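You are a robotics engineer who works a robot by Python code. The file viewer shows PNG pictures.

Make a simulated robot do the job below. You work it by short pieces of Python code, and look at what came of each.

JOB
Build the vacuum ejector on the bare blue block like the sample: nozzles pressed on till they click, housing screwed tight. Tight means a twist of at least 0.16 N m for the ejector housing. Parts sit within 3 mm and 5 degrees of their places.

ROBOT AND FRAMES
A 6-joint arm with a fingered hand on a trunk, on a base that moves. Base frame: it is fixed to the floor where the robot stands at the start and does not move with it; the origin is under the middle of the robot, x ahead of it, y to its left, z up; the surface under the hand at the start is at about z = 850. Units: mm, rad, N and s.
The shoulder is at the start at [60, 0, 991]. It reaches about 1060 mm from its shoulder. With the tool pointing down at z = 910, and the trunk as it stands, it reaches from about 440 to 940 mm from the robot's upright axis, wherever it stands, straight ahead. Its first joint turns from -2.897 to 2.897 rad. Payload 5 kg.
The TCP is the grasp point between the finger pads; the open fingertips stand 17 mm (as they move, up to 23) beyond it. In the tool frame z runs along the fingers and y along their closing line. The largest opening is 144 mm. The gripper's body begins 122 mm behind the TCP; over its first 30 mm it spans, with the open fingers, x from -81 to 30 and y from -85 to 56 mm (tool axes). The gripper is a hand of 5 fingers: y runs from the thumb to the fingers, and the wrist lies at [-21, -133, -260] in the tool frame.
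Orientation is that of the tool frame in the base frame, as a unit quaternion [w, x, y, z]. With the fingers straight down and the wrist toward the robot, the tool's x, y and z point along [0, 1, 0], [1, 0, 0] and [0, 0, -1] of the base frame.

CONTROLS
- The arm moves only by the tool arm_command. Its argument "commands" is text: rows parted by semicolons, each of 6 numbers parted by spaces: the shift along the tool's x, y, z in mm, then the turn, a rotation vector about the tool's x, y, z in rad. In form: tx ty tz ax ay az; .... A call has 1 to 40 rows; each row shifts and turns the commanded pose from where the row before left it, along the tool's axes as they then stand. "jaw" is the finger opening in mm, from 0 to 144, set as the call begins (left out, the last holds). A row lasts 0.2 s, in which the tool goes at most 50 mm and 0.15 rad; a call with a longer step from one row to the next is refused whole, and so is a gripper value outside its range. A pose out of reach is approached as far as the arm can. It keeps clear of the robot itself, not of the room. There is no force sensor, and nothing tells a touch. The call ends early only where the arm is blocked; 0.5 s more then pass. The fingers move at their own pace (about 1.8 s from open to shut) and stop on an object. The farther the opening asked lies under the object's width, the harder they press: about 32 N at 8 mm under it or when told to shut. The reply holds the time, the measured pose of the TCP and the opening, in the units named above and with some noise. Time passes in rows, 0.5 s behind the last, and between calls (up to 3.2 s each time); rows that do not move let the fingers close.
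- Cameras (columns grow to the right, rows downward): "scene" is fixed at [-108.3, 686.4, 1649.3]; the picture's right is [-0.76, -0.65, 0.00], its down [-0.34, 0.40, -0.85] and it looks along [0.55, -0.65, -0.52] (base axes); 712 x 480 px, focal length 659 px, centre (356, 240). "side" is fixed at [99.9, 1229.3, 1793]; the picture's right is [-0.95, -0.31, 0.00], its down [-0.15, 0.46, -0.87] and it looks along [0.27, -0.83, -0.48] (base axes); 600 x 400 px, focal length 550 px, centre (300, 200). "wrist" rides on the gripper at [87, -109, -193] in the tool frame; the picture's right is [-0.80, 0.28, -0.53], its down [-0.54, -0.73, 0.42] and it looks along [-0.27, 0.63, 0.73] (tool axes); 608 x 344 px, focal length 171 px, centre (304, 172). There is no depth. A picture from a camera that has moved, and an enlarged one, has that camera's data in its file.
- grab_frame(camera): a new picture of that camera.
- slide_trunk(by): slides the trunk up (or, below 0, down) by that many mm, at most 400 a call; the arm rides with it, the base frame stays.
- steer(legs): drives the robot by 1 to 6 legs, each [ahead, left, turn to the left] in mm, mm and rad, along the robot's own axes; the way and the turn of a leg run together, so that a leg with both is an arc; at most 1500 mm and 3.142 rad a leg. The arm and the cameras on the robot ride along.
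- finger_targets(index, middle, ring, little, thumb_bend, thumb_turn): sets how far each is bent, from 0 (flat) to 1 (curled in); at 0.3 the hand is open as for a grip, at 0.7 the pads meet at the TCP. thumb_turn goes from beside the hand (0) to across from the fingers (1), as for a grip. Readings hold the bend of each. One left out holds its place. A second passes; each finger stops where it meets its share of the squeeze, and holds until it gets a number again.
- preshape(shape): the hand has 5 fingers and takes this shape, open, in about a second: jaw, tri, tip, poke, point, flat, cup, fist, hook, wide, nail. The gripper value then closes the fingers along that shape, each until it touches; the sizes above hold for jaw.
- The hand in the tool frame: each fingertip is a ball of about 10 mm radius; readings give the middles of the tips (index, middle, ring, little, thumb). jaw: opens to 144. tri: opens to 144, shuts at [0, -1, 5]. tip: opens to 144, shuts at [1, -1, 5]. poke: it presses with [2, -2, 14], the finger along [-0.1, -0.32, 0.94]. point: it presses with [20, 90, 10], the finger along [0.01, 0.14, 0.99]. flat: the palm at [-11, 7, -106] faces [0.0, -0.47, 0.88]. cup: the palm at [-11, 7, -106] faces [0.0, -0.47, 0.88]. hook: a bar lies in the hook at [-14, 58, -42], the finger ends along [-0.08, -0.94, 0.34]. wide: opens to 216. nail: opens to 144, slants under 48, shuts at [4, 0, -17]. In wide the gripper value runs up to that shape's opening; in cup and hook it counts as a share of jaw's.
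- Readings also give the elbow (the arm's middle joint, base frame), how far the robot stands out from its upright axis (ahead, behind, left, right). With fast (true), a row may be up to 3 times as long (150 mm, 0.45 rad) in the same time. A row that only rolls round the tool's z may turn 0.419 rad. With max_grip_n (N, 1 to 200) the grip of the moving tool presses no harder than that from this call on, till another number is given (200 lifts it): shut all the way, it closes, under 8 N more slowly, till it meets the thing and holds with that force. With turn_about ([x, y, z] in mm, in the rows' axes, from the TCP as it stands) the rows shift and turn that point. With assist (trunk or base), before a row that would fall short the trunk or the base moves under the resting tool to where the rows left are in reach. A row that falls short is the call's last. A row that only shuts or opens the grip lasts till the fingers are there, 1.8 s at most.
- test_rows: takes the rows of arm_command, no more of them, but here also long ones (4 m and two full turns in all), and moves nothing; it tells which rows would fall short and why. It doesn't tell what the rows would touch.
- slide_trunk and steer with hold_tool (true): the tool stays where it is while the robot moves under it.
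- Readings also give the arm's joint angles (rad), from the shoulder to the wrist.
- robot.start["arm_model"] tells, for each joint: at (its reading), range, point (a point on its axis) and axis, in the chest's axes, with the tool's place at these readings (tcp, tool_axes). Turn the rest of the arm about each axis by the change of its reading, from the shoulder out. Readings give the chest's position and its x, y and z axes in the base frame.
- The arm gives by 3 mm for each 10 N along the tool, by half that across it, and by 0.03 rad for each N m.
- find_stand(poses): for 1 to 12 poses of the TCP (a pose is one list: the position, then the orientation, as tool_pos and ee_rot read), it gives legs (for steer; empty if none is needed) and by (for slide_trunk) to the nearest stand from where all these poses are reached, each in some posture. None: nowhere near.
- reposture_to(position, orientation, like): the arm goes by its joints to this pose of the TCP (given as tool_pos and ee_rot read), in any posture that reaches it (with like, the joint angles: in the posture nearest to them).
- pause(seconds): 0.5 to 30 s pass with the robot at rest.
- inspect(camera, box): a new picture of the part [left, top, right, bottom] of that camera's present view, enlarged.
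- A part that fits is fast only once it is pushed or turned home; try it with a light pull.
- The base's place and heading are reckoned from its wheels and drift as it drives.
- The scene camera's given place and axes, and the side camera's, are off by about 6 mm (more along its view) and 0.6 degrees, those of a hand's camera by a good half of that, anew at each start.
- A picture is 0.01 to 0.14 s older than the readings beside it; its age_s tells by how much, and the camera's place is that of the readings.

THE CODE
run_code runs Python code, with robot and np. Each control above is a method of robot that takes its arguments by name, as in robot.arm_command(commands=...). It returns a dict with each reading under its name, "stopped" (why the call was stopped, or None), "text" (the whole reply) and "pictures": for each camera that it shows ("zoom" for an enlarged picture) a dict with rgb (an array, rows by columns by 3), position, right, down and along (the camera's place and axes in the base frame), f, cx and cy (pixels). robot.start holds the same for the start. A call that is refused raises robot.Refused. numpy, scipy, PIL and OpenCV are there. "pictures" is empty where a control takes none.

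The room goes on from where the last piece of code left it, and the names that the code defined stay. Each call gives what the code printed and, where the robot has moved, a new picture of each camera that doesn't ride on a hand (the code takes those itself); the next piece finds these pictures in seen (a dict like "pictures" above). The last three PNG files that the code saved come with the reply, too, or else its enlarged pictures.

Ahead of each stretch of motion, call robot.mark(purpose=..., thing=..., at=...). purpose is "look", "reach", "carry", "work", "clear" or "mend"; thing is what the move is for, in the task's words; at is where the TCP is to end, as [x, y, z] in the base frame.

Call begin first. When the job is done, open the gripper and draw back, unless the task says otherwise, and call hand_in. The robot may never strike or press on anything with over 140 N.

Request:
begin()

```text
The code runs in /workdir/runs/start0.
time_s: 0.0
tool_pos: [489.8, -95.3, 1150.6]
ee_rot: [0.0, 0.707, 0.707, 0.0]
width: 143.6
shape: jaw
bend: [0.3, 0.3, 0.3, 0.3, 0.3, 0.97]
fingertips: [[8.4, 80.3, 4.8], [-16.3, 82.3, 6.2], [-39.6, 82.9, 0.0], [-61.0, 79.8, -25.8], [-0.7, -83.1, 3.1]]
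joint angles: [0.379, -0.356, 0.0, 1.841, -0.087, 1.248, -0.782]
elbow: [-21.3, 33.6, 1335.5]
trunk travel left (down, up): [-400.0, 190.0]
robot x, y, heading: [2.8, 0.9, -0.001]
stands out: [597.0, 319.0, 319.0, 319.0]
chest position: [-0.7, -0.4, 991.0]
chest axes: [[1.0, 0.0, -0.0002], [0.0, 1.0, -0.0002], [0.0002, 0.0002, 1.0]]
at 0 s; pictures: scene, side
```

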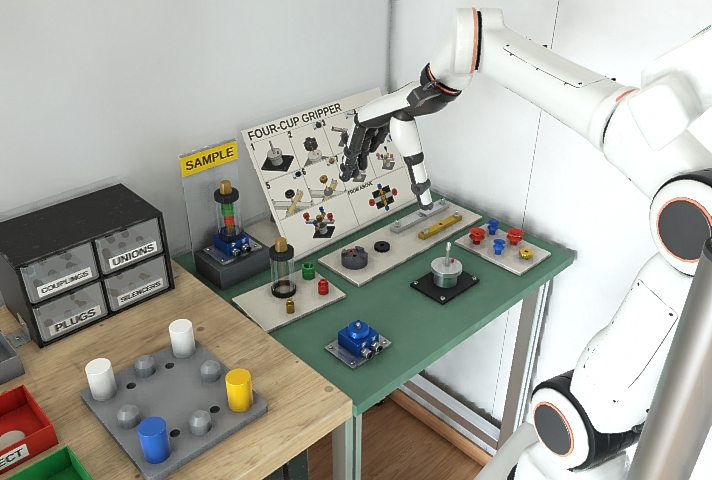

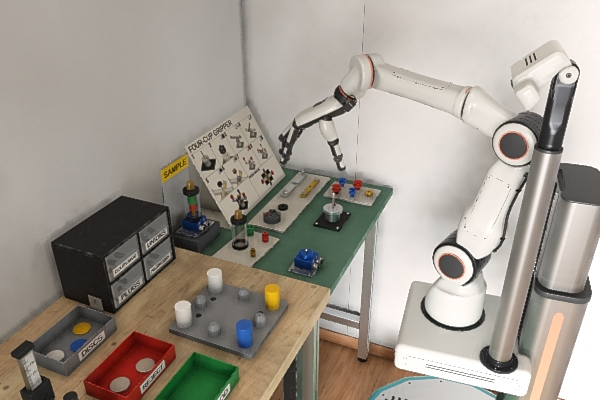

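```python
import numpy as np
from PIL import Image
print(robot.start.keys())
print(robot.start['arm_model'])
def save(p,name,scale=1):
    im=Image.fromarray(np.asarray(p['rgb']).astype(np.uint8))
    if scale!=1: im=im.resize((int(im.width*scale),int(im.height*scale)),Image.LANCZOS)
    im.save(name)
z1=robot.inspect(camera='scene',box=[175,160,295,290])['pictures']['zoom']
z2=robot.inspect(camera='scene',box=[235,225,355,335])['pictures']['zoom']
z3=robot.inspect(camera='scene',box=[310,300,410,380])['pictures']['zoom']
for z in (z1,z2,z3): print({k:(v if k!='rgb' else v.shape) for k,v in z.items()})
save(z1,'a.png');save(z2,'b.png');save(z3,'c.png')
```

```text
dict_keys(['stopped', 'text', 'time_s', 'tool_pos', 'ee_rot', 'width', 'shape', 'bend', 'fingertips', 'joint angles', 'elbow', 'trunk travel left (down, up)', 'robot x, y, heading', 'stands out', 'chest position', 'chest axes', 'pictures', 'arm_model'])
{'at': [0.37926, -0.35605, 0.0, 1.8408, -0.08744, 1.24756, -0.78173], 'range': [[-2.86234, 2.86234], [-1.46608, 2.05949], [0.0, 0.0], [0.03491, 2.56563], [-2.86234, 2.86234], [-2.86234, 2.86234], [-3.00197, 3.00197]], 'point': [[59.8, -0.2, -171.4], [59.8, -0.2, 0.3], [25.4, 13.5, 99.7], [-20.8, 31.8, 345.4], [97.5, -15.4, 395.7], [355.7, -118.3, 419.8], [397.9, -118.3, 363.9]], 'axis': [[0.0002, 0.0002, -1.0], [0.3702, 0.929, 0.0003], [0.0, 0.0, 0.0], [0.3702, 0.929, 0.0003], [0.9255, -0.3688, 0.0862], [0.7883, 0.6145, -0.032], [0.602, 0.0001, -0.7985]], 'slides': [False, False, False, False, False, False, False], 'tcp': [489.1, -97.0, 159.6], 'tool_axes': [[0.0001, 1.0, 0.0002], [1.0, -0.0001, 0.0003], [0.0003, 0.0002, -1.0]]}
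{'position': array([-108.3,  686.4, 1649.3]), 'right': array([-0.7638, -0.6454,  0.    ]), 'down': array([-0.3376,  0.3996, -0.8523]), 'along': array([ 0.5501, -0.651 , -0.5231]), 'f': 2434.7, 'cx': 802.8, 'cy': 295.4, 'age_s': 0.08, 'rgb': (480, 712, 3)}
{'position': array([-108.3,  686.4, 1649.3]), 'right': array([-0.7638, -0.6454,  0.    ]), 'down': array([-0.3376,  0.3996, -0.8523]), 'along': array([ 0.5501, -0.651 , -0.5231]), 'f': 2877.4, 'cx': 622.2, 'cy': 65.5, 'age_s': 0.08, 'rgb': (480, 712, 3)}
{'position': array([-108.3,  686.4, 1649.3]), 'right': array([-0.7638, -0.6454,  0.    ]), 'down': array([-0.3376,  0.3996, -0.8523]), 'along': array([ 0.5501, -0.651 , -0.5231]), 'f': 3956.4, 'cx': 332.0, 'cy': -360.0, 'age_s': 0.08, 'rgb': (480, 712, 3)}
at 0 s; pictures: a.png, b.png, c.png
```

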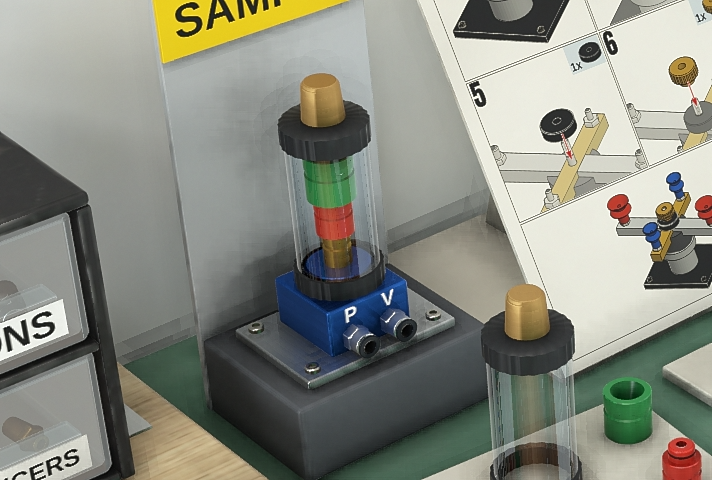

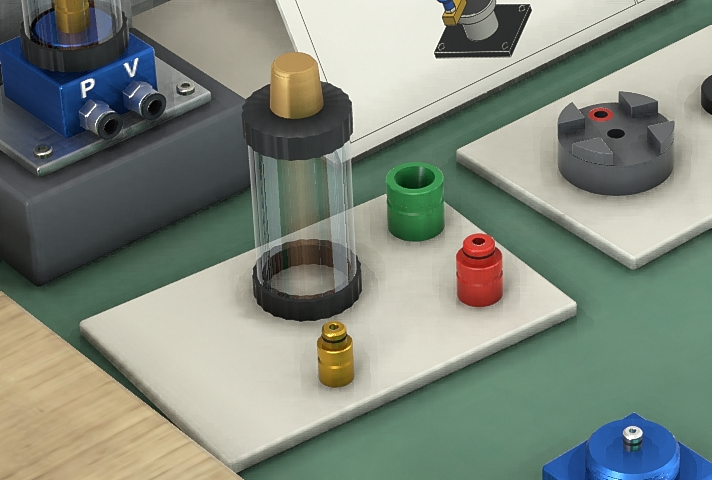

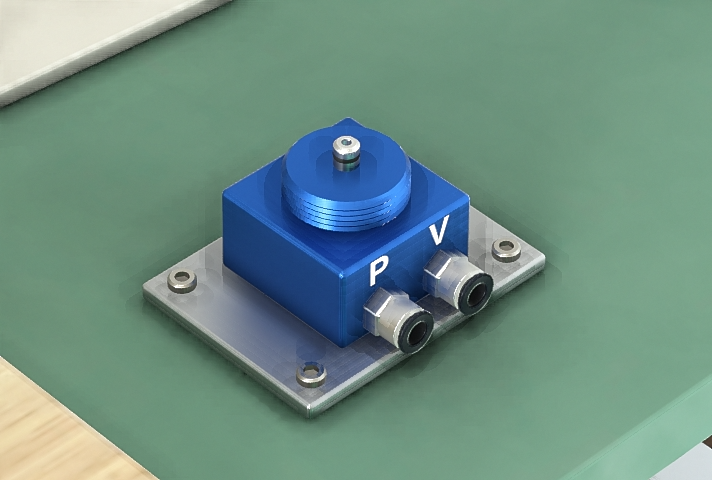

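```python
z4=robot.inspect(camera='side',box=[160,170,290,270])['pictures']['zoom']
z5=robot.inspect(camera='scene',box=[195,175,265,265])['pictures']['zoom']
w0=robot.grab_frame(camera='wrist')['pictures']['wrist']
print({k:(v if k!='rgb' else v.shape) for k,v in w0.items()})
save(z4,'a.png');save(z5,'b.png',1.5);save(w0,'c.png',2)
```

```text
{'position': array([ 380.5,   -7.6, 1342.3]), 'right': array([ 0.2835, -0.7969,  0.5335]), 'down': array([-0.726 , -0.5418, -0.4235]), 'along': array([ 0.6265, -0.2673, -0.7321]), 'f': 171.4, 'cx': 304.0, 'cy': 172.0, 'age_s': 0.089, 'rgb': (344, 608, 3)}
at 0 s; pictures: a.png, b.png, c.png
```

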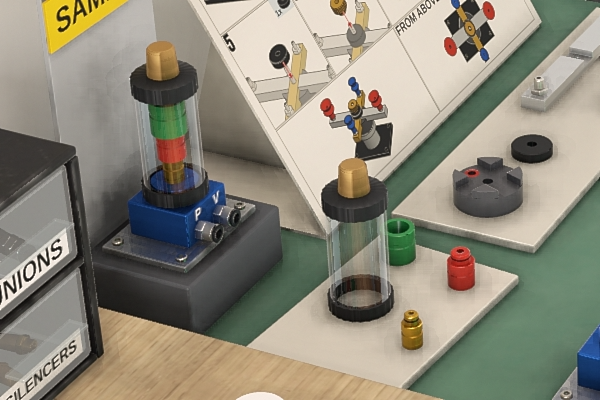

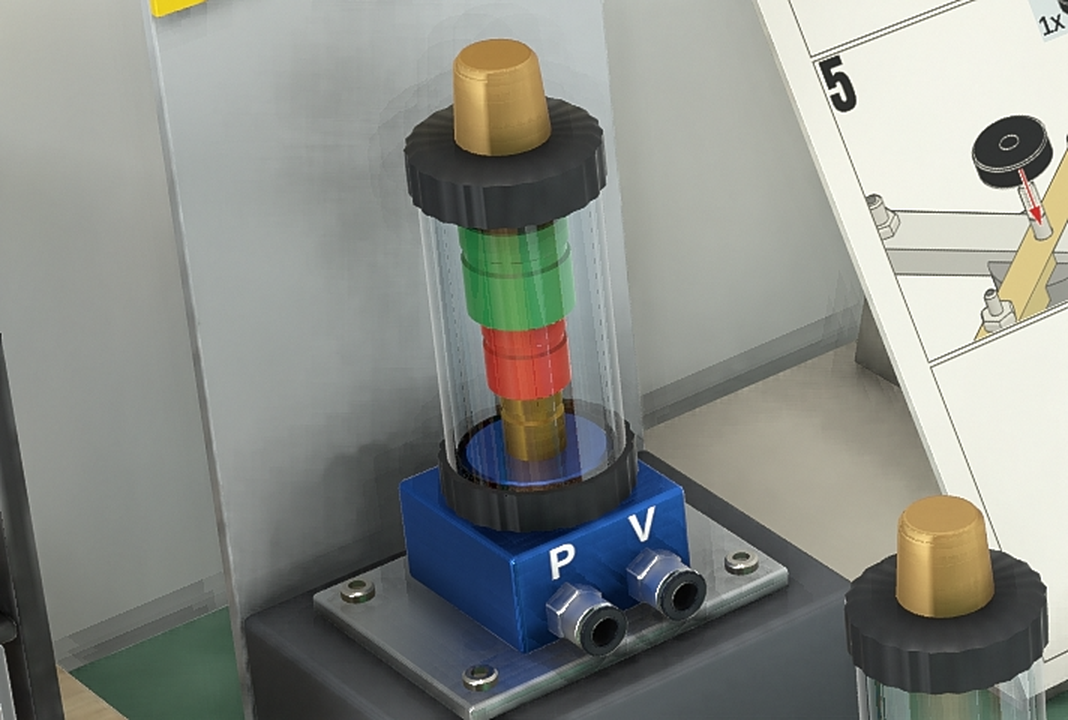

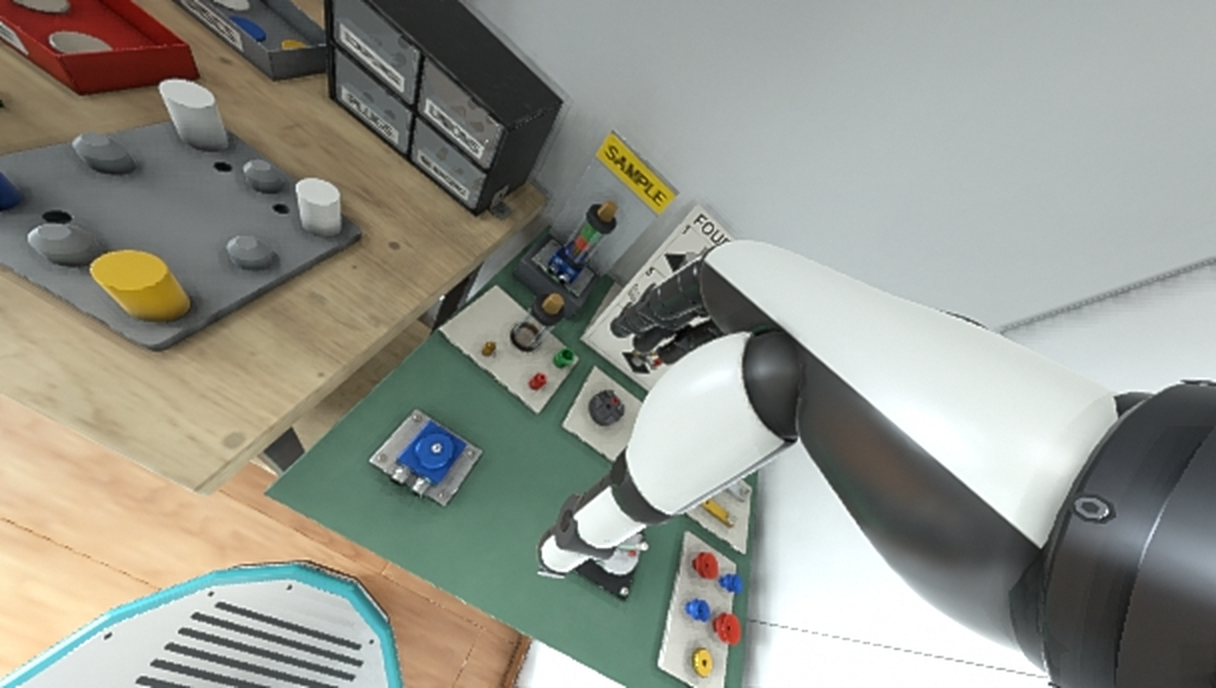

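```python
def zoom(cam,cx,cy,w):
    W,H={'scene':(712,480),'side':(600,400),'wrist':(608,344)}[cam]
    h=w*H/W
    return robot.inspect(camera=cam,box=[cx-w/2,cy-h/2,cx+w/2,cy+h/2])['pictures']['zoom']
def ray(p,u,v):
    d=np.array(p['along'])+np.array(p['right'])*(u-p['cx'])/p['f']+np.array(p['down'])*(v-p['cy'])/p['f']
    return np.array(p['position'],float),d/np.linalg.norm(d)
def proj(p,X):
    d=np.asarray(X,float)-p['position']
    z=d@p['along']
    return np.stack([p['cx']+p['f']*(d@p['right'])/z,p['cy']+p['f']*(d@p['down'])/z],-1)
def onz(p,u,v,z):
    o,d=ray(p,u,v); return o+d*(z-o[2])/d[2]
def tri(obs):
    A=np.zeros((3,3));b=np.zeros(3);rs=[]
    for p,u,v in obs:
        o,d=ray(p,u,v);M=np.eye(3)-np.outer(d,d);A+=M;b+=M@o;rs.append((o,M))
    X=np.linalg.solve(A,b)
    return X,[round(float(np.linalg.norm(M@(X-o))),2) for o,M in rs]
S_parts=zoom('scene',298,280,118)
D_parts=zoom('side',250,234,100)
W_parts=zoom('wrist',262,170,100)
save(S_parts,'a.png',1.5);save(D_parts,'b.png',1.5);save(W_parts,'c.png',1.5)
for z in (S_parts,D_parts,W_parts): print({k:(v if k!='rgb' else v.shape) for k,v in z.items()})
```

```text
{'position': array([-108.3,  686.4, 1649.3]), 'right': array([-0.7638, -0.6454,  0.    ]), 'down': array([-0.3376,  0.3996, -0.8523]), 'along': array([ 0.5501, -0.651 , -0.5231]), 'f': 3976.2, 'cx': 705.7, 'cy': -1.2, 'age_s': 0.08, 'rgb': (480, 712, 3)}
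{'position': array([  99.9, 1229.3, 1793. ]), 'right': array([-0.9513, -0.3084,  0.    ]), 'down': array([-0.1495,  0.4612, -0.8746]), 'along': array([ 0.2697, -0.832 , -0.4848]), 'f': 3297.0, 'cx': 600.0, 'cy': -4.0, 'age_s': 0.07, 'rgb': (400, 600, 3)}
{'position': array([ 380.5,   -7.6, 1342.3]), 'right': array([ 0.2835, -0.7969,  0.5335]), 'down': array([-0.726 , -0.5418, -0.4235]), 'along': array([ 0.6265, -0.2673, -0.7321]), 'f': 1041.5, 'cx': 559.3, 'cy': 184.2, 'age_s': 0.089, 'rgb': (344, 608, 3)}
at 0 s; pictures: a.png, b.png, c.png
```

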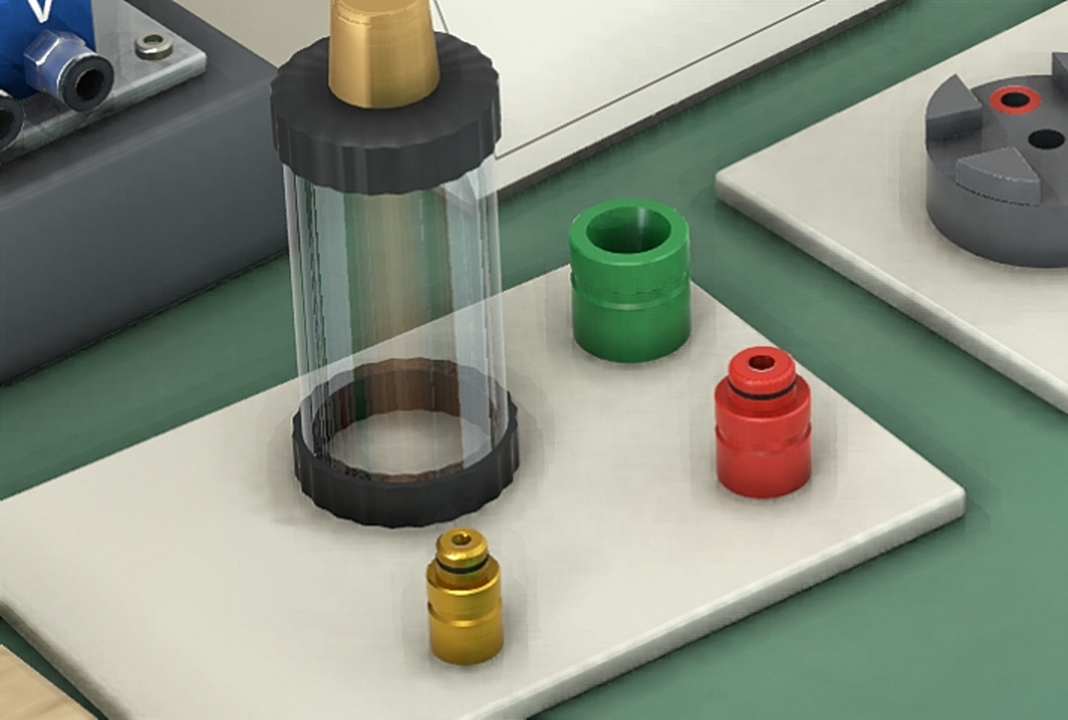

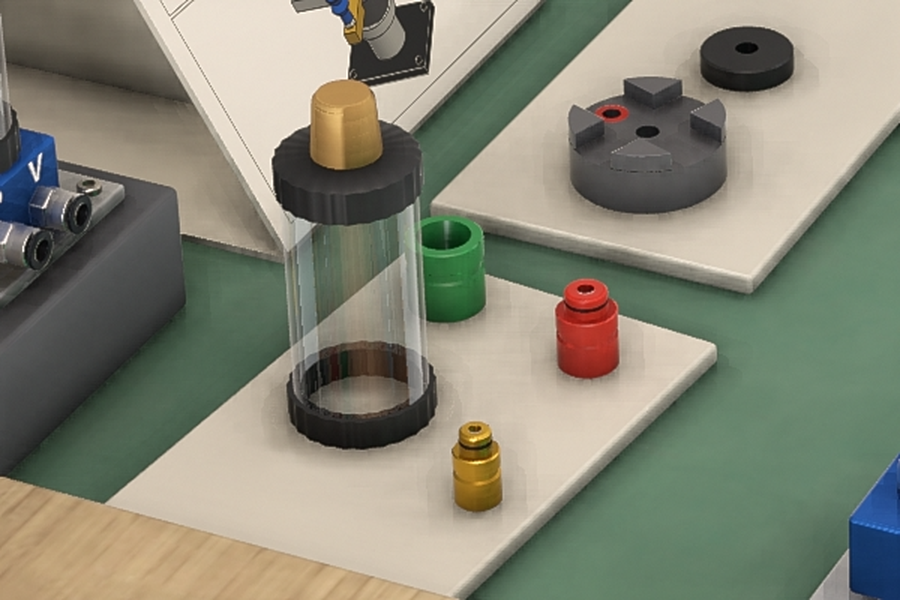

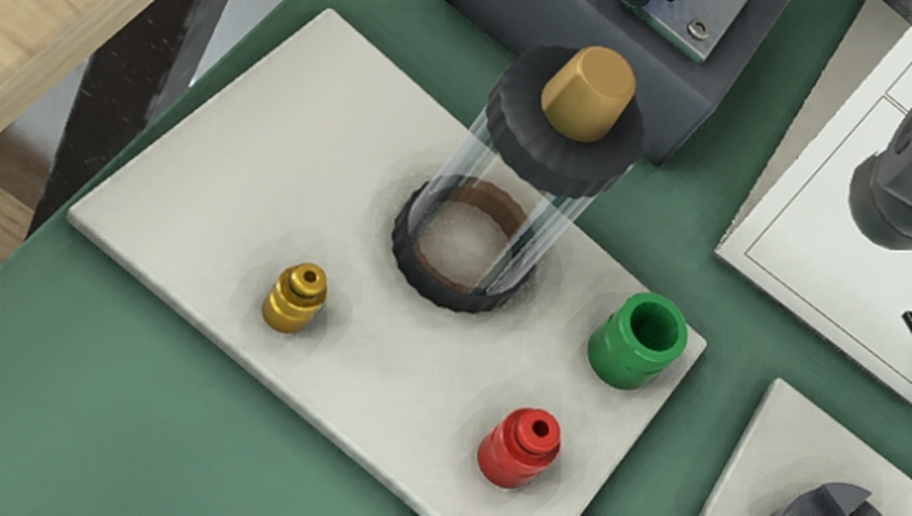

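```python
S_blk=zoom('scene',358,342,118)
D_blk=zoom('side',306,262,100)
W_blk=zoom('wrist',214,228,100)
save(S_blk,'a.png',1.5);save(D_blk,'b.png',1.5);save(W_blk,'c.png',1.5)
k=1.5
def P(p,u,v,k=1.5): return (p,(u+0.5)/k-0.5,(v+0.5)/k-0.5)
print('brass top',tri([P(S_parts,461,539),P(D_parts,475,428),P(W_parts,310,276)]))
print('red top',tri([P(S_parts,761,361),P(D_parts,585,288),P(W_parts,540,428)]))
print('green top',tri([P(S_parts,629,229),P(D_parts,447,233),P(W_parts,657,323)]))
print('housing top',tri([P(D_parts,343,95),P(W_parts,607,71)]))
```

```text
brass top (array([645.3531587 ,  -6.90708517, 888.32279661]), [2.93, 2.27, 1.04])
red top (array([640.71125232, -95.07663149, 889.62136083]), [2.91, 2.14, 1.11])
green top (array([ 701.04474644, -115.64715686,  888.58309282]), [2.83, 2.17, 1.32])
housing top (array([704.85453333, -44.60987652, 980.78549332]), [0.67, 0.67])
at 0 s; pictures: a.png, b.png, c.png
```

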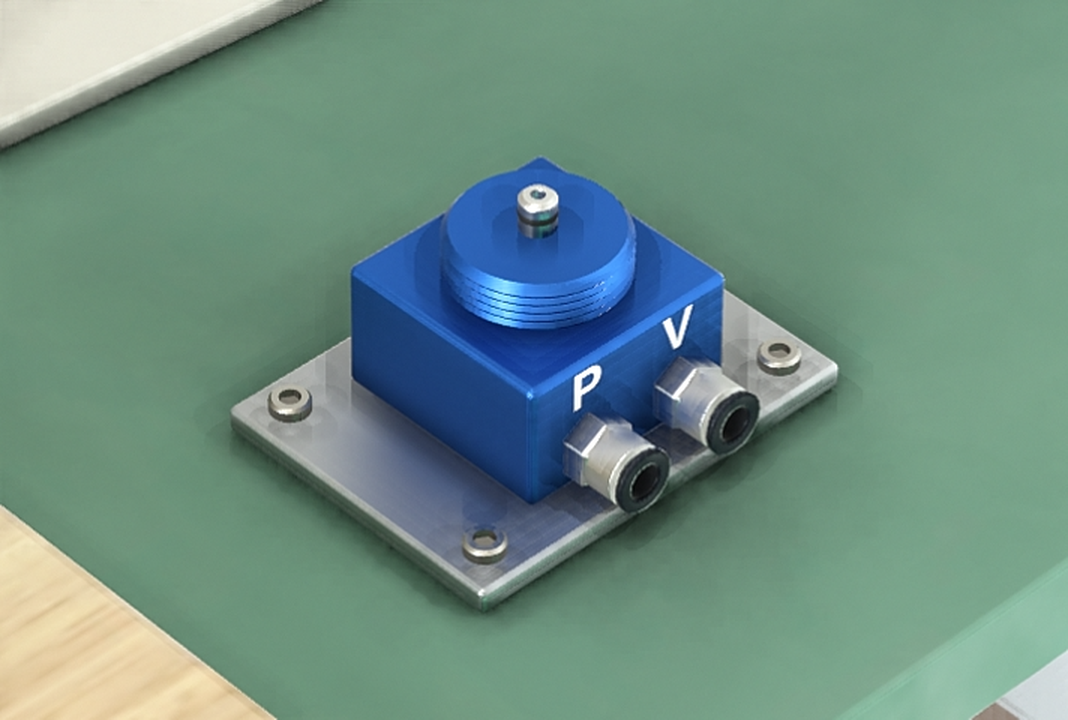

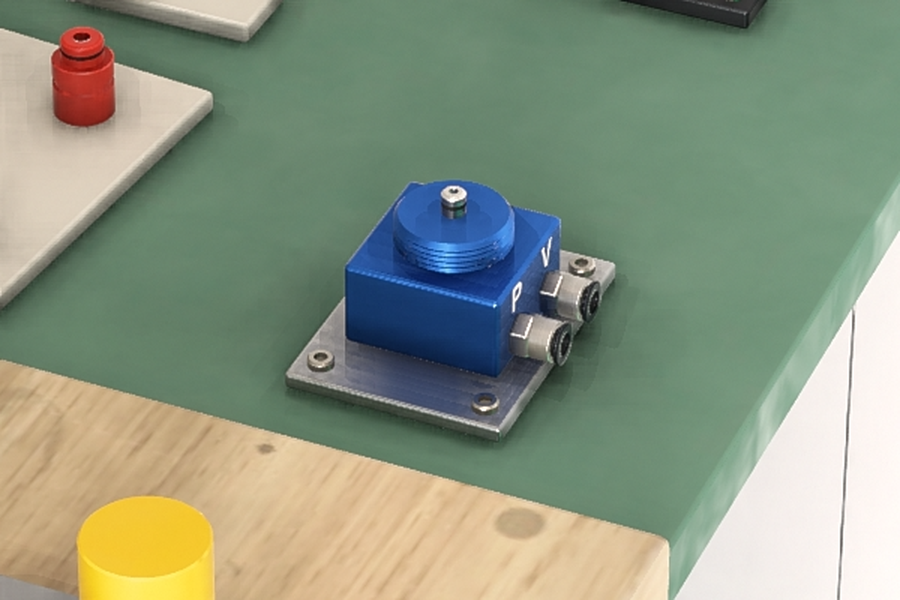

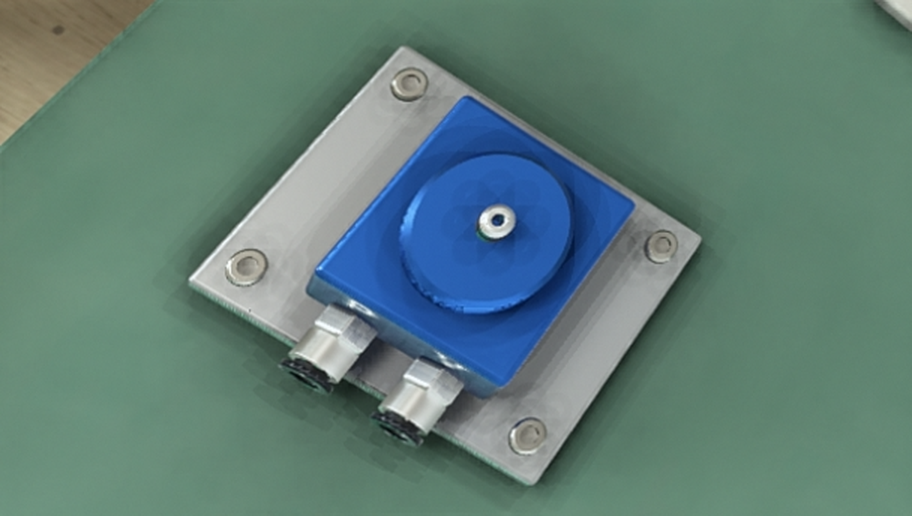

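```python
print('stub top',tri([P(S_blk,538,194),P(D_blk,454,191),P(W_blk,498,219)]))
print('scr1',tri([P(S_blk,290,397),P(D_blk,320,357),P(W_blk,409,84)]))
print('scr2',tri([P(S_blk,485,540),P(D_blk,485,401),P(W_blk,246,267)]))
print('scr3',tri([P(S_blk,779,352),P(D_blk,581,263),P(W_blk,528,436)]))
S_r=zoom('scene',497,243,118)
D_r=zoom('side',350,195,100)
W_r=zoom('wrist',345,305,130)
save(S_r,'a.png',1.5);save(D_r,'b.png',1.5);save(W_r,'c.png',1.5)
```

```text
stub top (array([484.62390677, -20.83544296, 906.13857394]), [1.72, 1.64, 1.02])
scr1 (array([516.68480901,  17.54636953, 860.87607118]), [2.06, 1.96, 1.66])
scr2 (array([460.12162354,  23.35039115, 860.42628971]), [1.65, 1.77, 1.67])
scr3 (array([452.17803978, -58.59220245, 859.67301188]), [1.21, 1.73, 1.5])
at 0 s; pictures: a.png, b.png, c.png
```

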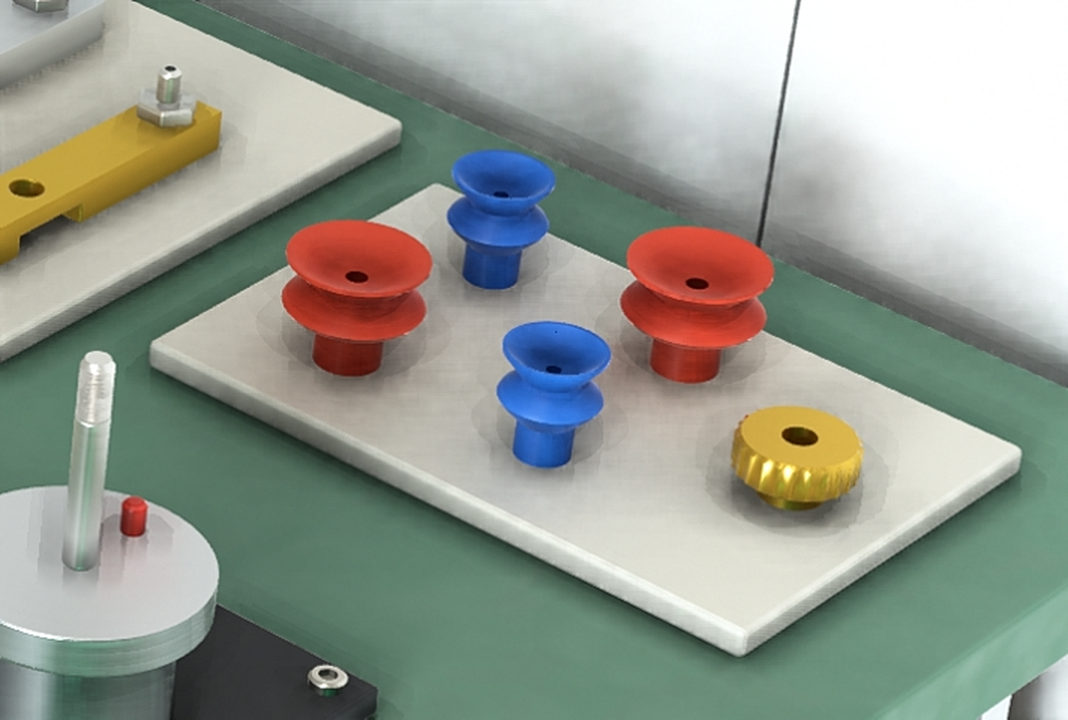

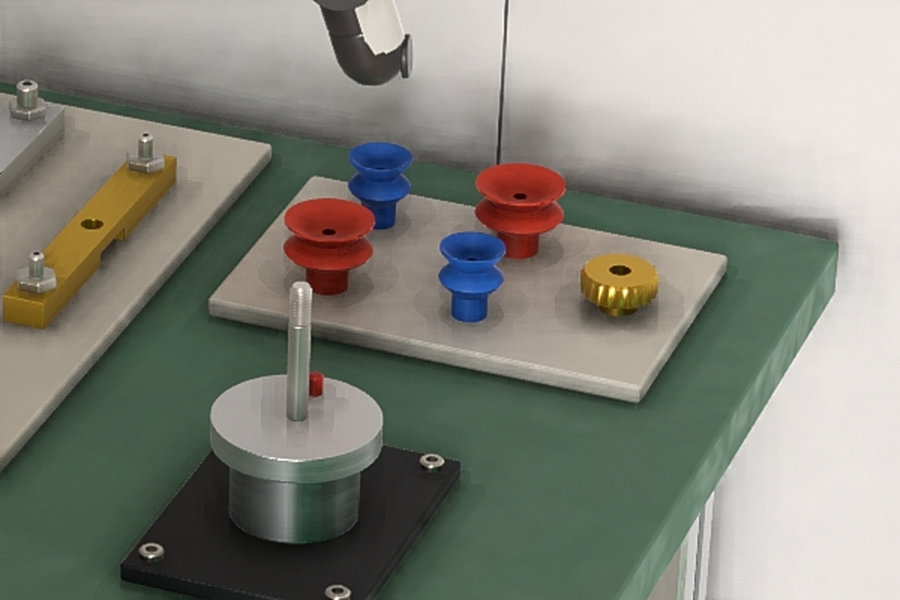

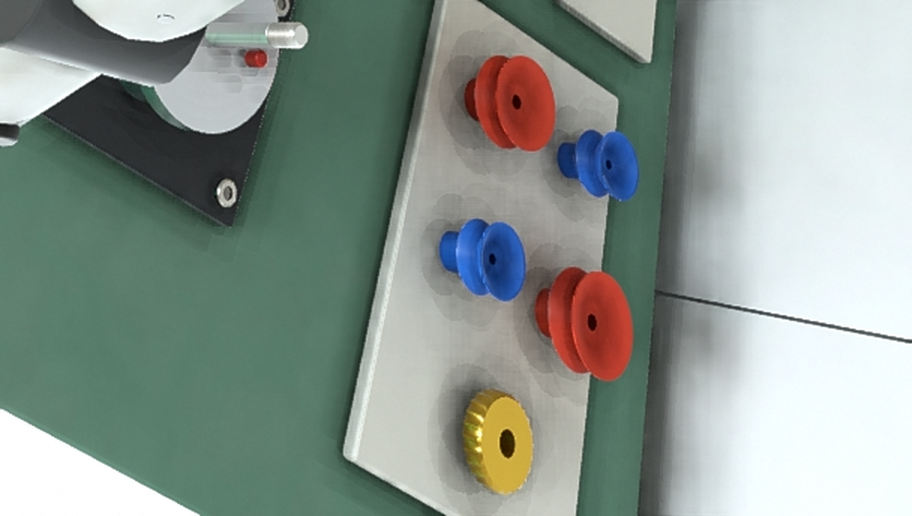

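```python
S_h=zoom('scene',388,160,170)
D_h=zoom('side',315,135,120)
W_h=zoom('wrist',310,220,260)
save(S_h,'a.png',1.5);save(D_h,'b.png',1.5);save(W_h,'c.png',1.5)
from scipy.spatial.transform import Rotation as Rot
def Rq(q): return Rot.from_quat([q[1],q[2],q[3],q[0]]).as_matrix()
st=robot.start
R0=Rq(st['ee_rot']);p0=np.array(st['tool_pos'])
tips=np.array(st['fingertips'])@R0.T+p0
print(tips)
for z in (S_h,D_h,W_h): print(proj(z,tips)*1.5)
```

```text
[[ 570.1  -86.9 1145.8]
 [ 572.1 -111.6 1144.4]
 [ 572.7 -134.9 1150.6]
 [ 569.6 -156.3 1176.4]
 [ 406.7  -96.  1147.5]]
[[263.68744324 466.90306718]
 [316.32703908 439.56664014]
 [368.11576409 391.61190933]
 [425.49381917 286.57206175]
 [771.16646607 631.69067846]]
[[226.43417125 488.84272252]
 [243.1092798  465.32148682]
 [261.42176929 426.13720194]
 [286.56856319 343.68278337]
 [658.94041111 532.96148303]]
[[460.63741524  65.42966439]
 [499.88690548  91.86775056]
 [544.35973829 111.34057311]
 [614.57847331 118.77949194]
 [349.31563635 455.99677855]]
at 0 s; pictures: a.png, b.png, c.png
```

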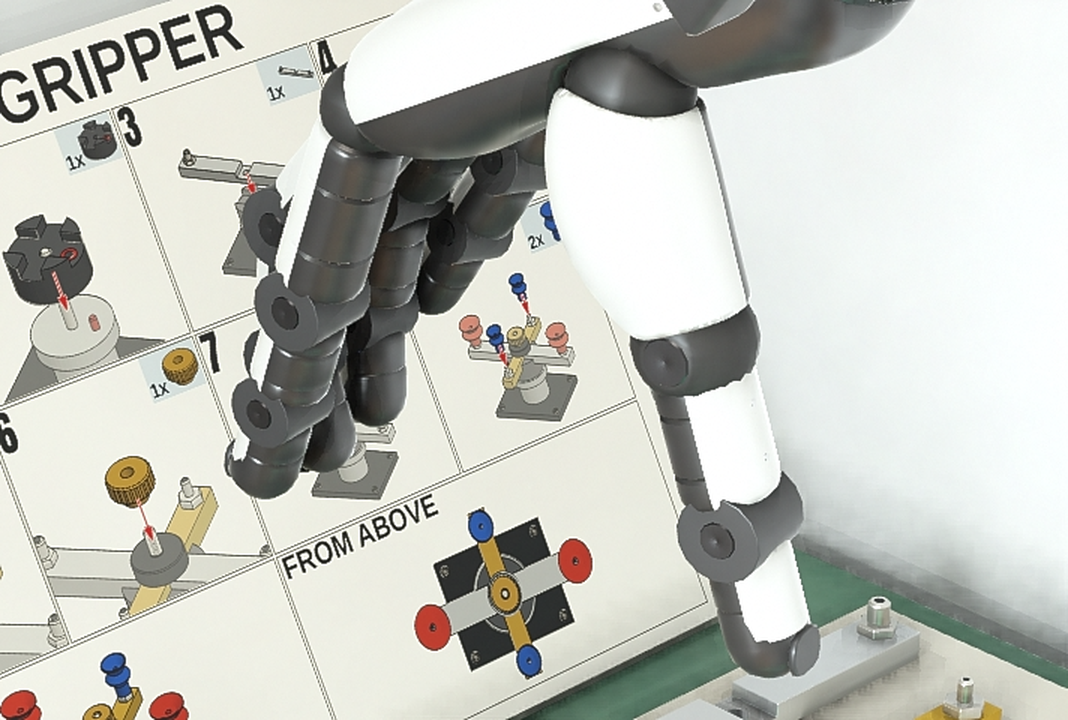

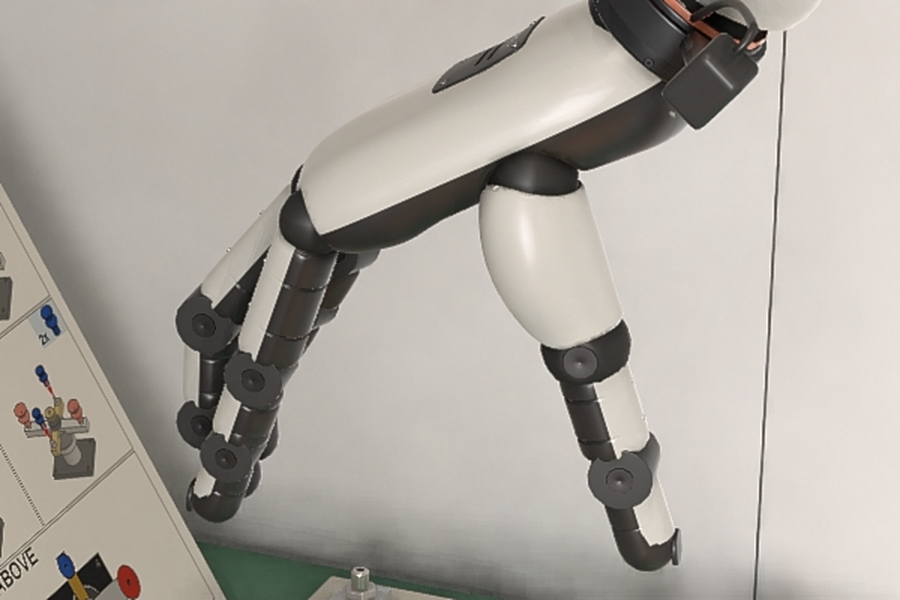

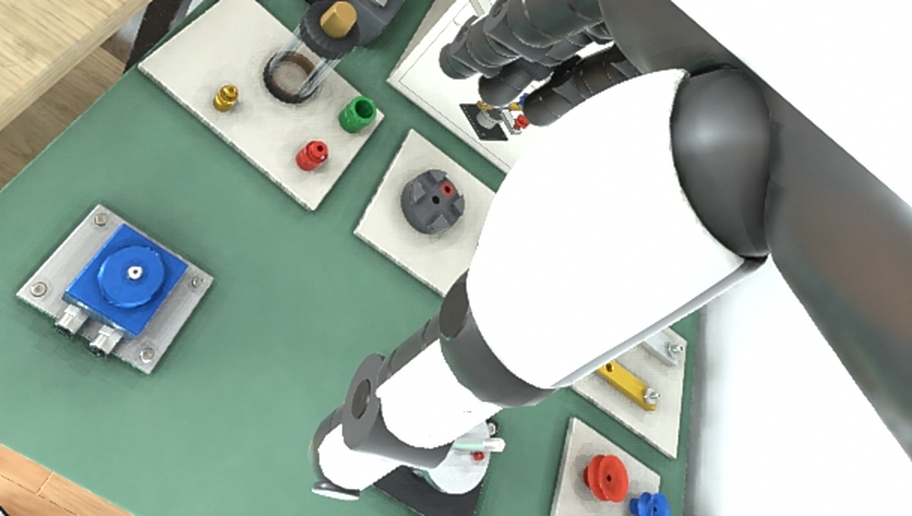

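```python
S_w=zoom('scene',190,392,250)
D_w=zoom('side',235,312,150)
W_w=zoom('wrist',110,110,220)
save(S_w,'a.png',1.5);save(D_w,'b.png',1.5);save(W_w,'c.png',1.5)
```

```text
at 0 s; pictures: a.png, b.png, c.png
```

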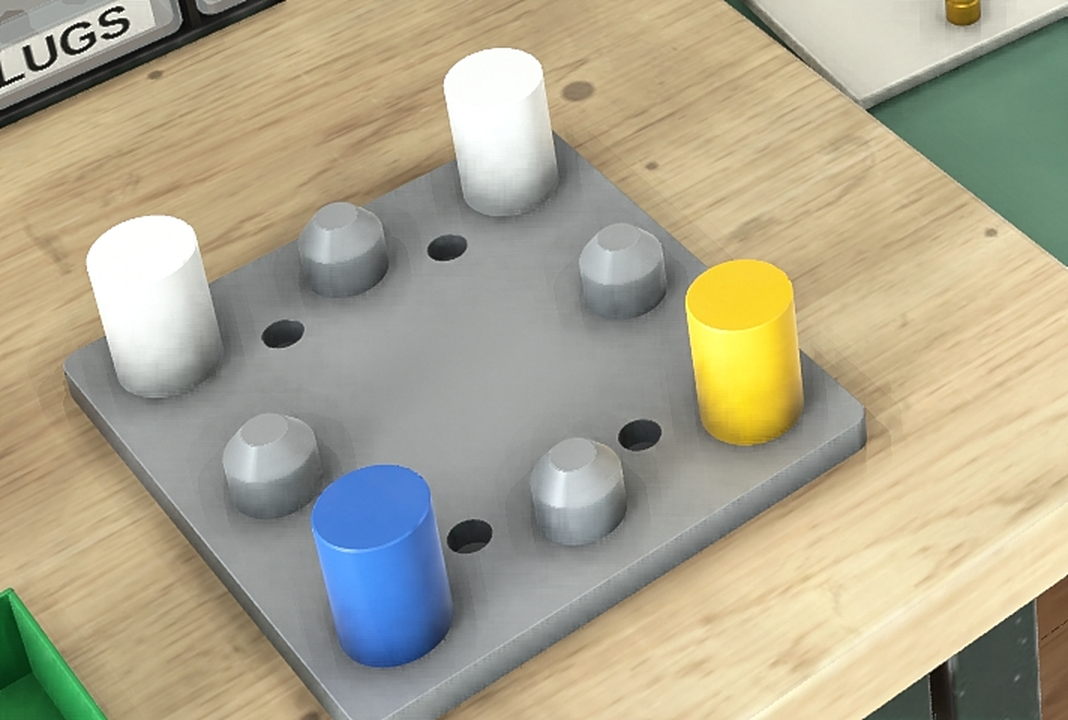

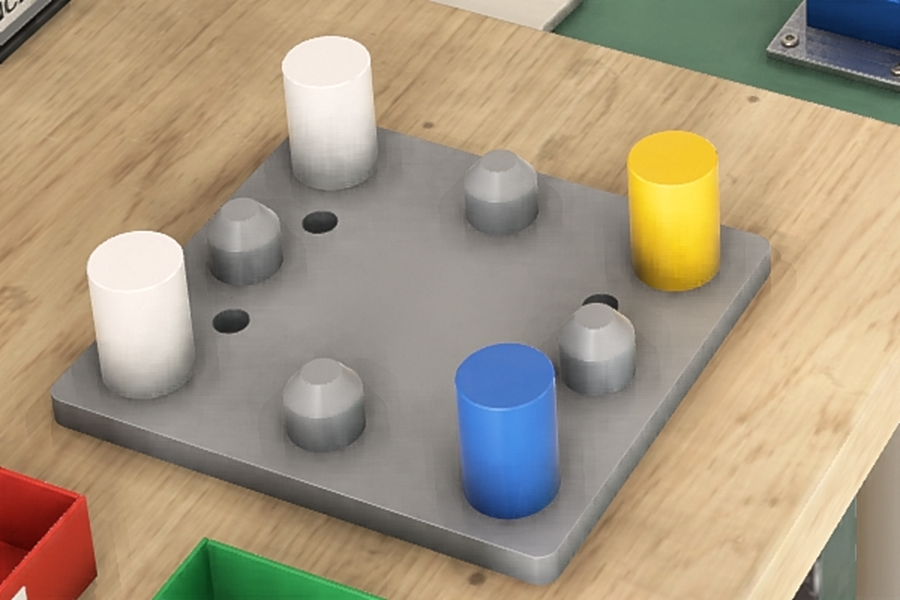

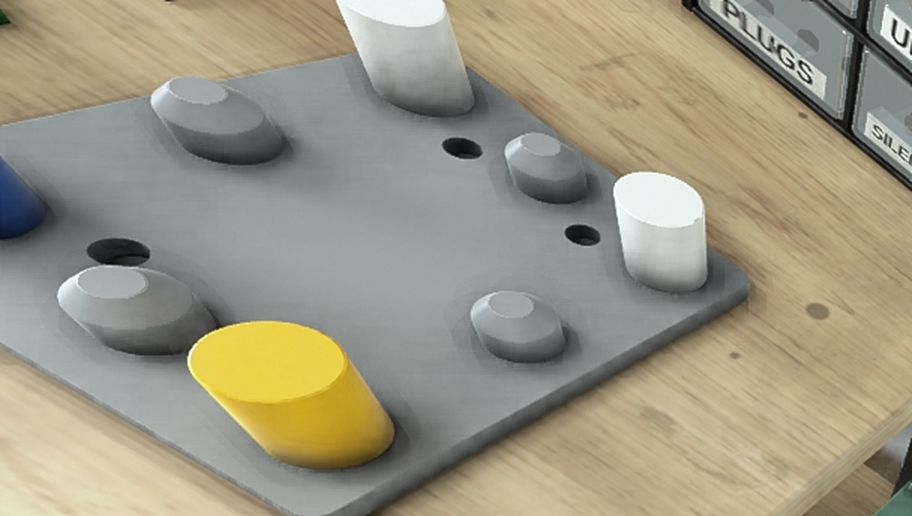

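```python
S_s=zoom('scene',232,222,135)
D_s=zoom('side',195,212,105)
W_s=zoom('wrist',288,125,100)
save(S_s,'a.png',1.5);save(D_s,'b.png',1.5);save(W_s,'c.png',1.5)
```

```text
at 0 s; pictures: a.png, b.png, c.png
```

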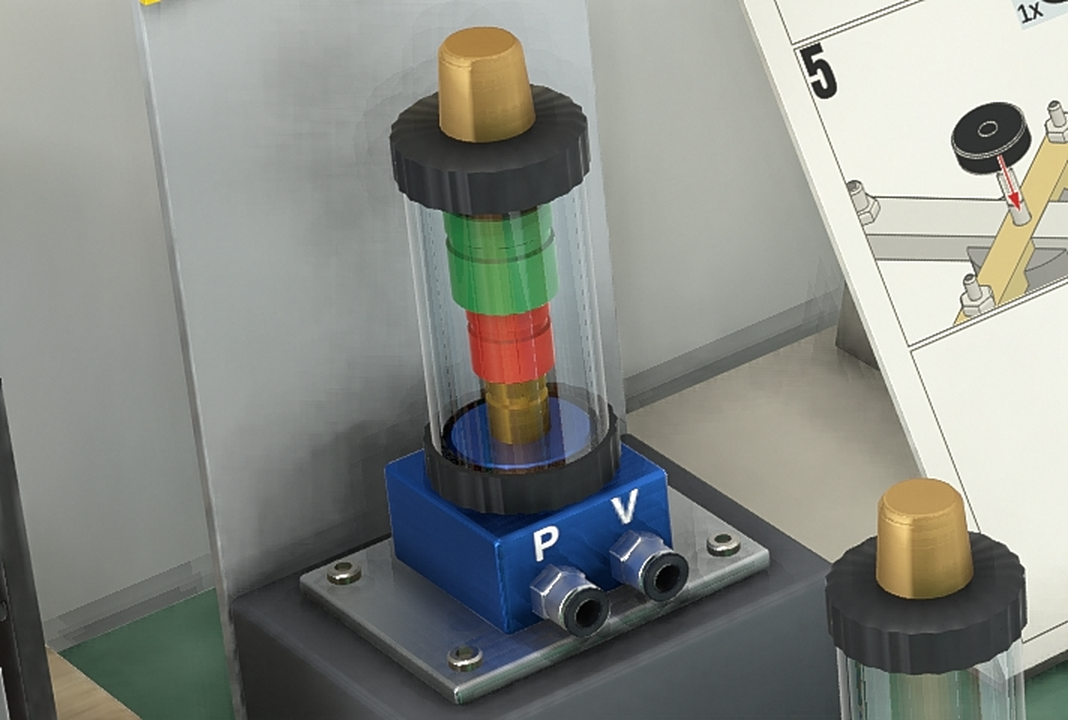

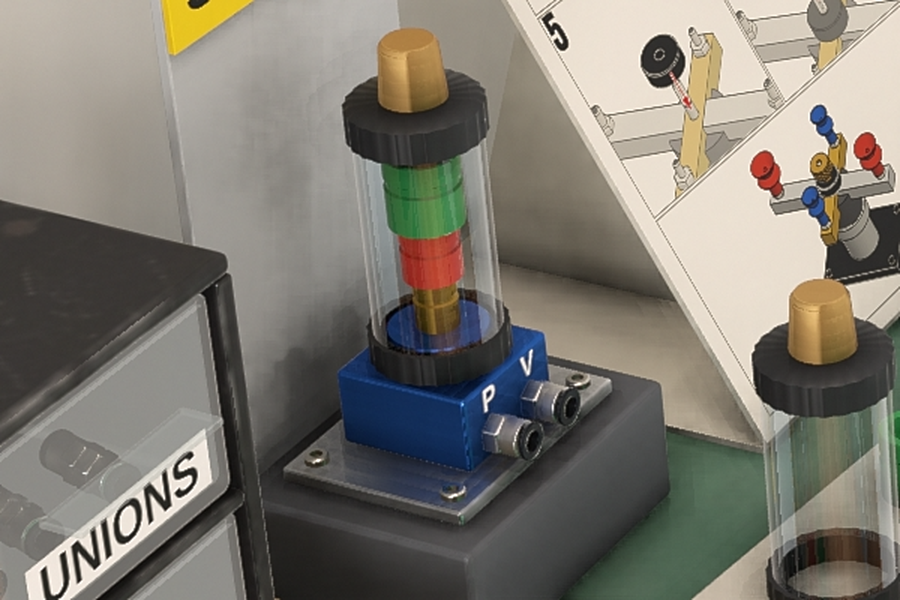

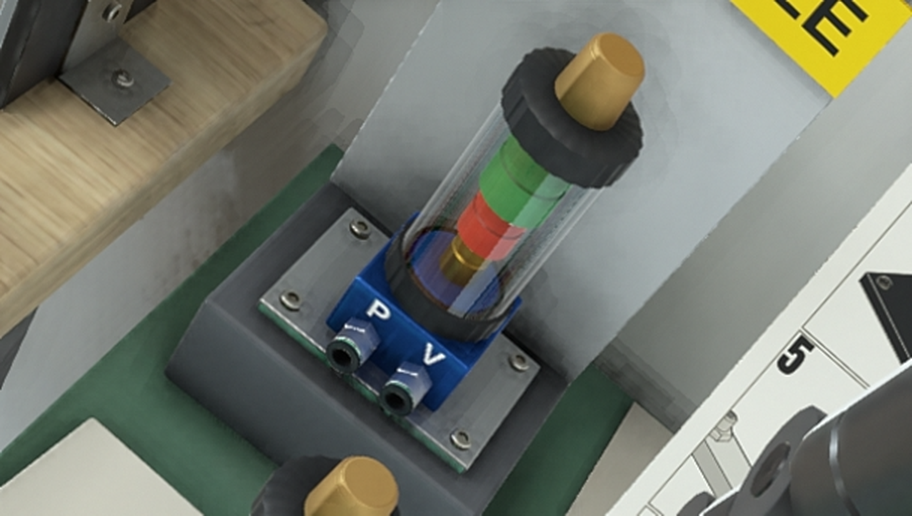

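```python
from scipy.optimize import least_squares
obs={
'brass':[P(S_parts,461,539),P(D_parts,475,428),P(W_parts,310,276)],
'red':[P(S_parts,761,361),P(D_parts,585,288),P(W_parts,540,428)],
'green':[P(S_parts,629,229),P(D_parts,447,233),P(W_parts,657,323)],
'hous':[P(S_s,920,497),P(D_parts,343,95),P(W_parts,607,71)],
'stub':[P(S_blk,538,194),P(D_blk,454,191),P(W_blk,498,219)],
'scr1':[P(S_blk,290,397),P(D_blk,320,357),P(W_blk,409,84)],
'scr2':[P(S_blk,485,540),P(D_blk,485,401),P(W_blk,246,267)],
'scr3':[P(S_blk,779,352),P(D_blk,581,263),P(W_blk,528,436)],
'cup1':[P(S_r,357,276),P(D_r,329,232),P(W_r,516,102)],
'cup2':[P(S_r,697,283),P(D_r,520,196),P(W_r,592,322)],
'knob':[P(S_r,799,435),P(D_r,620,270),P(W_r,507,443)],
'bscr':[P(S_r,328,675),P(D_r,432,460),P(W_r,227,192)],
'h1':[P(S_w,447,247),P(D_w,319,222),P(W_w,582,235)],
'h2':[P(S_w,283,333),P(D_w,231,321),P(W_w,462,148)],
'yel':[P(S_w,740,295),P(D_w,673,157),P(W_w,268,361)],
'pin1':[P(S_w,620,237),P(D_w,500,160),P(W_w,510,303)],
'pin2':[P(S_w,572,454),P(D_w,596,316),P(W_w,112,282)],
'pin3':[P(S_w,264,430),P(D_w,322,372),P(W_w,196,91)],
'knot':[P(S_w,578,91),P(W_w,817,311)],
'knot2':[P(S_w,652,166),P(D_w,428,125),P(W_w,735,355)],
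'ss1':[P(S_s,343,570),P(D_s,316,456),P(W_s,360,229)],
'ss2':[P(S_s,465,655),P(D_s,453,490),P(W_s,290,300)],
'ss3':[P(S_s,722,541),P(D_s,578,379),P(W_s,461,439)],
'stop':[P(S_s,480,43),P(D_s,407,41),P(W_s,617,58)],
}
def camname(p):
    pos=np.array(p['position'])
    if np.linalg.norm(pos-[-108.3,686.4,1649.3])<1: return 'scene'
    if np.linalg.norm(pos-[99.9,1229.3,1793])<1: return 'side'
    return 'wrist'
CI={'scene':0,'side':1,'wrist':2}
def corr(p,C):
    c=C[CI[camname(p)]]
    B=np.array([p['right'],p['down'],p['along']],float).T
    U,_,Vt=np.linalg.svd(B);B=U@Vt
    B2=B@Rot.from_rotvec(c[3:]).as_matrix()
    q=dict(p);q['position']=np.array(p['position'],float)+B@c[:3];q['right'],q['down'],q['along']=B2.T
    return q
# known points (fingertip ball centres): picture, u, v, point, sigma mm
known=[(P(S_h,264,466),tips[0],1.5),(P(S_h,764,642),tips[4],2),(P(D_h,216,497),tips[0],1.5),(P(D_h,645,543),tips[4],2),(P(W_h,458,60),tips[0],1.5)]
levels=[['scr1','scr2','scr3','bscr'],['h1','h2'],['pin1','pin2','pin3'],['knot','knot2'],['ss1','ss2','ss3'],['cup1','cup2']]
def bundle(obs,known,levels):
    names=list(obs)
    X0=np.array([tri(obs[n])[0] for n in names])
    def res(x):
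        C=x[:18].reshape(3,6);X=x[18:].reshape(-1,3);r=[]
        for i,s in enumerate((1,1,.55)):
            r+=list(C[i,:3]/(np.array([3.5,3.5,6])*s))+list(C[i,3:]/(0.006*s))
        for n,Xi in zip(names,X):
            for p,u,v in obs[n]:
                r+=list((proj(corr(p,C),Xi)-[u+.5,v+.5])/1.0)
        for (p,u,v),Xk,s in known:
            q=corr(p,C);sc=q['f']/np.linalg.norm(Xk-q['position'])
            r+=list((proj(q,Xk)-[u+.5,v+.5])/(s*sc))
        for L in levels:
            zs=np.array([X[names.index(n),2] for n in L]); r+=list((zs-zs.mean())/0.3)
        return np.array(r)
    s=least_squares(res,np.r_[np.zeros(18),X0.ravel()],loss='soft_l1',x_scale='jac')
    return s.x[:18].reshape(3,6),dict(zip(names,s.x[18:].reshape(-1,3))),s
levels[0]=['scr1','scr2','scr3']
C,X,s=bundle(obs,known,levels)
np.set_printoptions(precision=2,suppress=True,linewidth=150)
print(C[:,:3],np.degrees(C[:,3:]),np.sqrt(np.mean(s.fun**2)))
for n in X: print(n,X[n],[np.round(proj(corr(p,C),X[n])-[u+.5,v+.5],1).tolist() for p,u,v in obs[n]])
for (p,u,v),Xk,s_ in known: print(proj(corr(p,C),Xk)-[u,v])
```

```text
[[ 2.24 -0.75 -0.25]
 [ 0.25 -1.95 -1.37]
 [-0.31  2.   -0.26]] [[-0.04 -0.08 -0.71]
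 [ 0.07  0.14 -0.03]
 [-0.06  0.27  0.09]] 0.4575629010385757
brass [642.91  -9.5  888.99] [[-0.0, -0.1], [-0.2, -0.1], [-0.2, 0.4]]
red [637.85 -97.1  891.24] [[-0.2, -0.1], [0.2, 0.0], [0.1, 0.2]]
green [ 698.42 -117.87  889.39] [[0.2, -1.0], [-1.9, 0.2], [-1.6, 2.5]]
hous [701.06 -47.63 983.8 ] [[-0.1, -0.0], [-0.7, -0.9], [-0.6, 1.1]]
stub [482.07 -23.09 907.95] [[0.1, -0.1], [-0.4, 0.0], [-0.1, 0.2]]
scr1 [514.17  14.79 861.98] [[0.2, 0.3], [0.5, 0.2], [0.3, -0.8]]
scr2 [457.58  20.61 861.89] [[0.2, -0.0], [0.3, -0.1], [-0.1, -0.5]]
scr3 [449.45 -60.78 861.92] [[0.2, -0.2], [0.4, 0.3], [-0.0, -0.4]]
cup1 [ 506.62 -466.04  885.6 ] [[-0.1, 0.2], [0.1, -0.1], [0.3, -0.0]]
cup2 [ 441.29 -519.79  885.59] [[-0.1, -0.1], [0.2, 0.1], [0.1, 0.0]]
knob [ 392.77 -484.2   878.1 ] [[-0.1, 0.1], [0.1, -0.1], [0.1, -0.0]]
bscr [ 433.63 -339.6   864.25] [[-0.1, 0.1], [-0.1, -0.1], [0.1, 0.2]]
h1 [634.4  268.44 916.82] [[-0.3, 0.1], [0.3, -0.1], [0.2, -0.1]]
h2 [641.07 335.12 916.83] [[-0.3, 0.2], [0.1, -0.3], [0.0, 0.3]]
yel [484.22 247.33 970.92] [[-0.1, -0.1], [0.5, 0.3], [0.1, -0.2]]
pin1 [564.39 238.91 943.81] [[-0.6, -0.3], [0.1, 0.1], [-0.0, 1.4]]
pin2 [491.59 316.74 943.81] [[0.4, 0.3], [-0.7, -0.1], [-0.0, 0.1]]
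pin3 [578.45 377.98 943.69] [[0.1, 0.0], [-0.1, -0.3], [-0.1, -0.3]]
knot [686.41 168.09 902.65] [[-0.1, 0.0], [0.0, 0.2]]
knot2 [626.84 177.88 902.62] [[-0.1, -0.2], [-0.1, -0.0], [-0.3, 0.4]]
ss1 [877.76  -2.12 910.32] [[0.1, -0.4], [0.4, 0.0], [-0.2, -0.7]]
ss2 [821.27   3.54 910.48] [[-0.1, 0.3], [0.2, 0.3], [0.6, -0.1]]
ss3 [813.32 -77.79 910.46] [[0.4, 0.1], [-0.5, 0.2], [-0.0, -0.1]]
stop [ 846.08  -40.22 1061.19] [[-0.1, 0.8], [0.4, 0.0], [1.1, -0.6]]
[1.57 0.35]
[ 4.72 -2.83]
[-0.02  1.68]
[1.96 0.66]
[0.42 0.53]
at 0 s; pictures: none, as the robot has not moved
```

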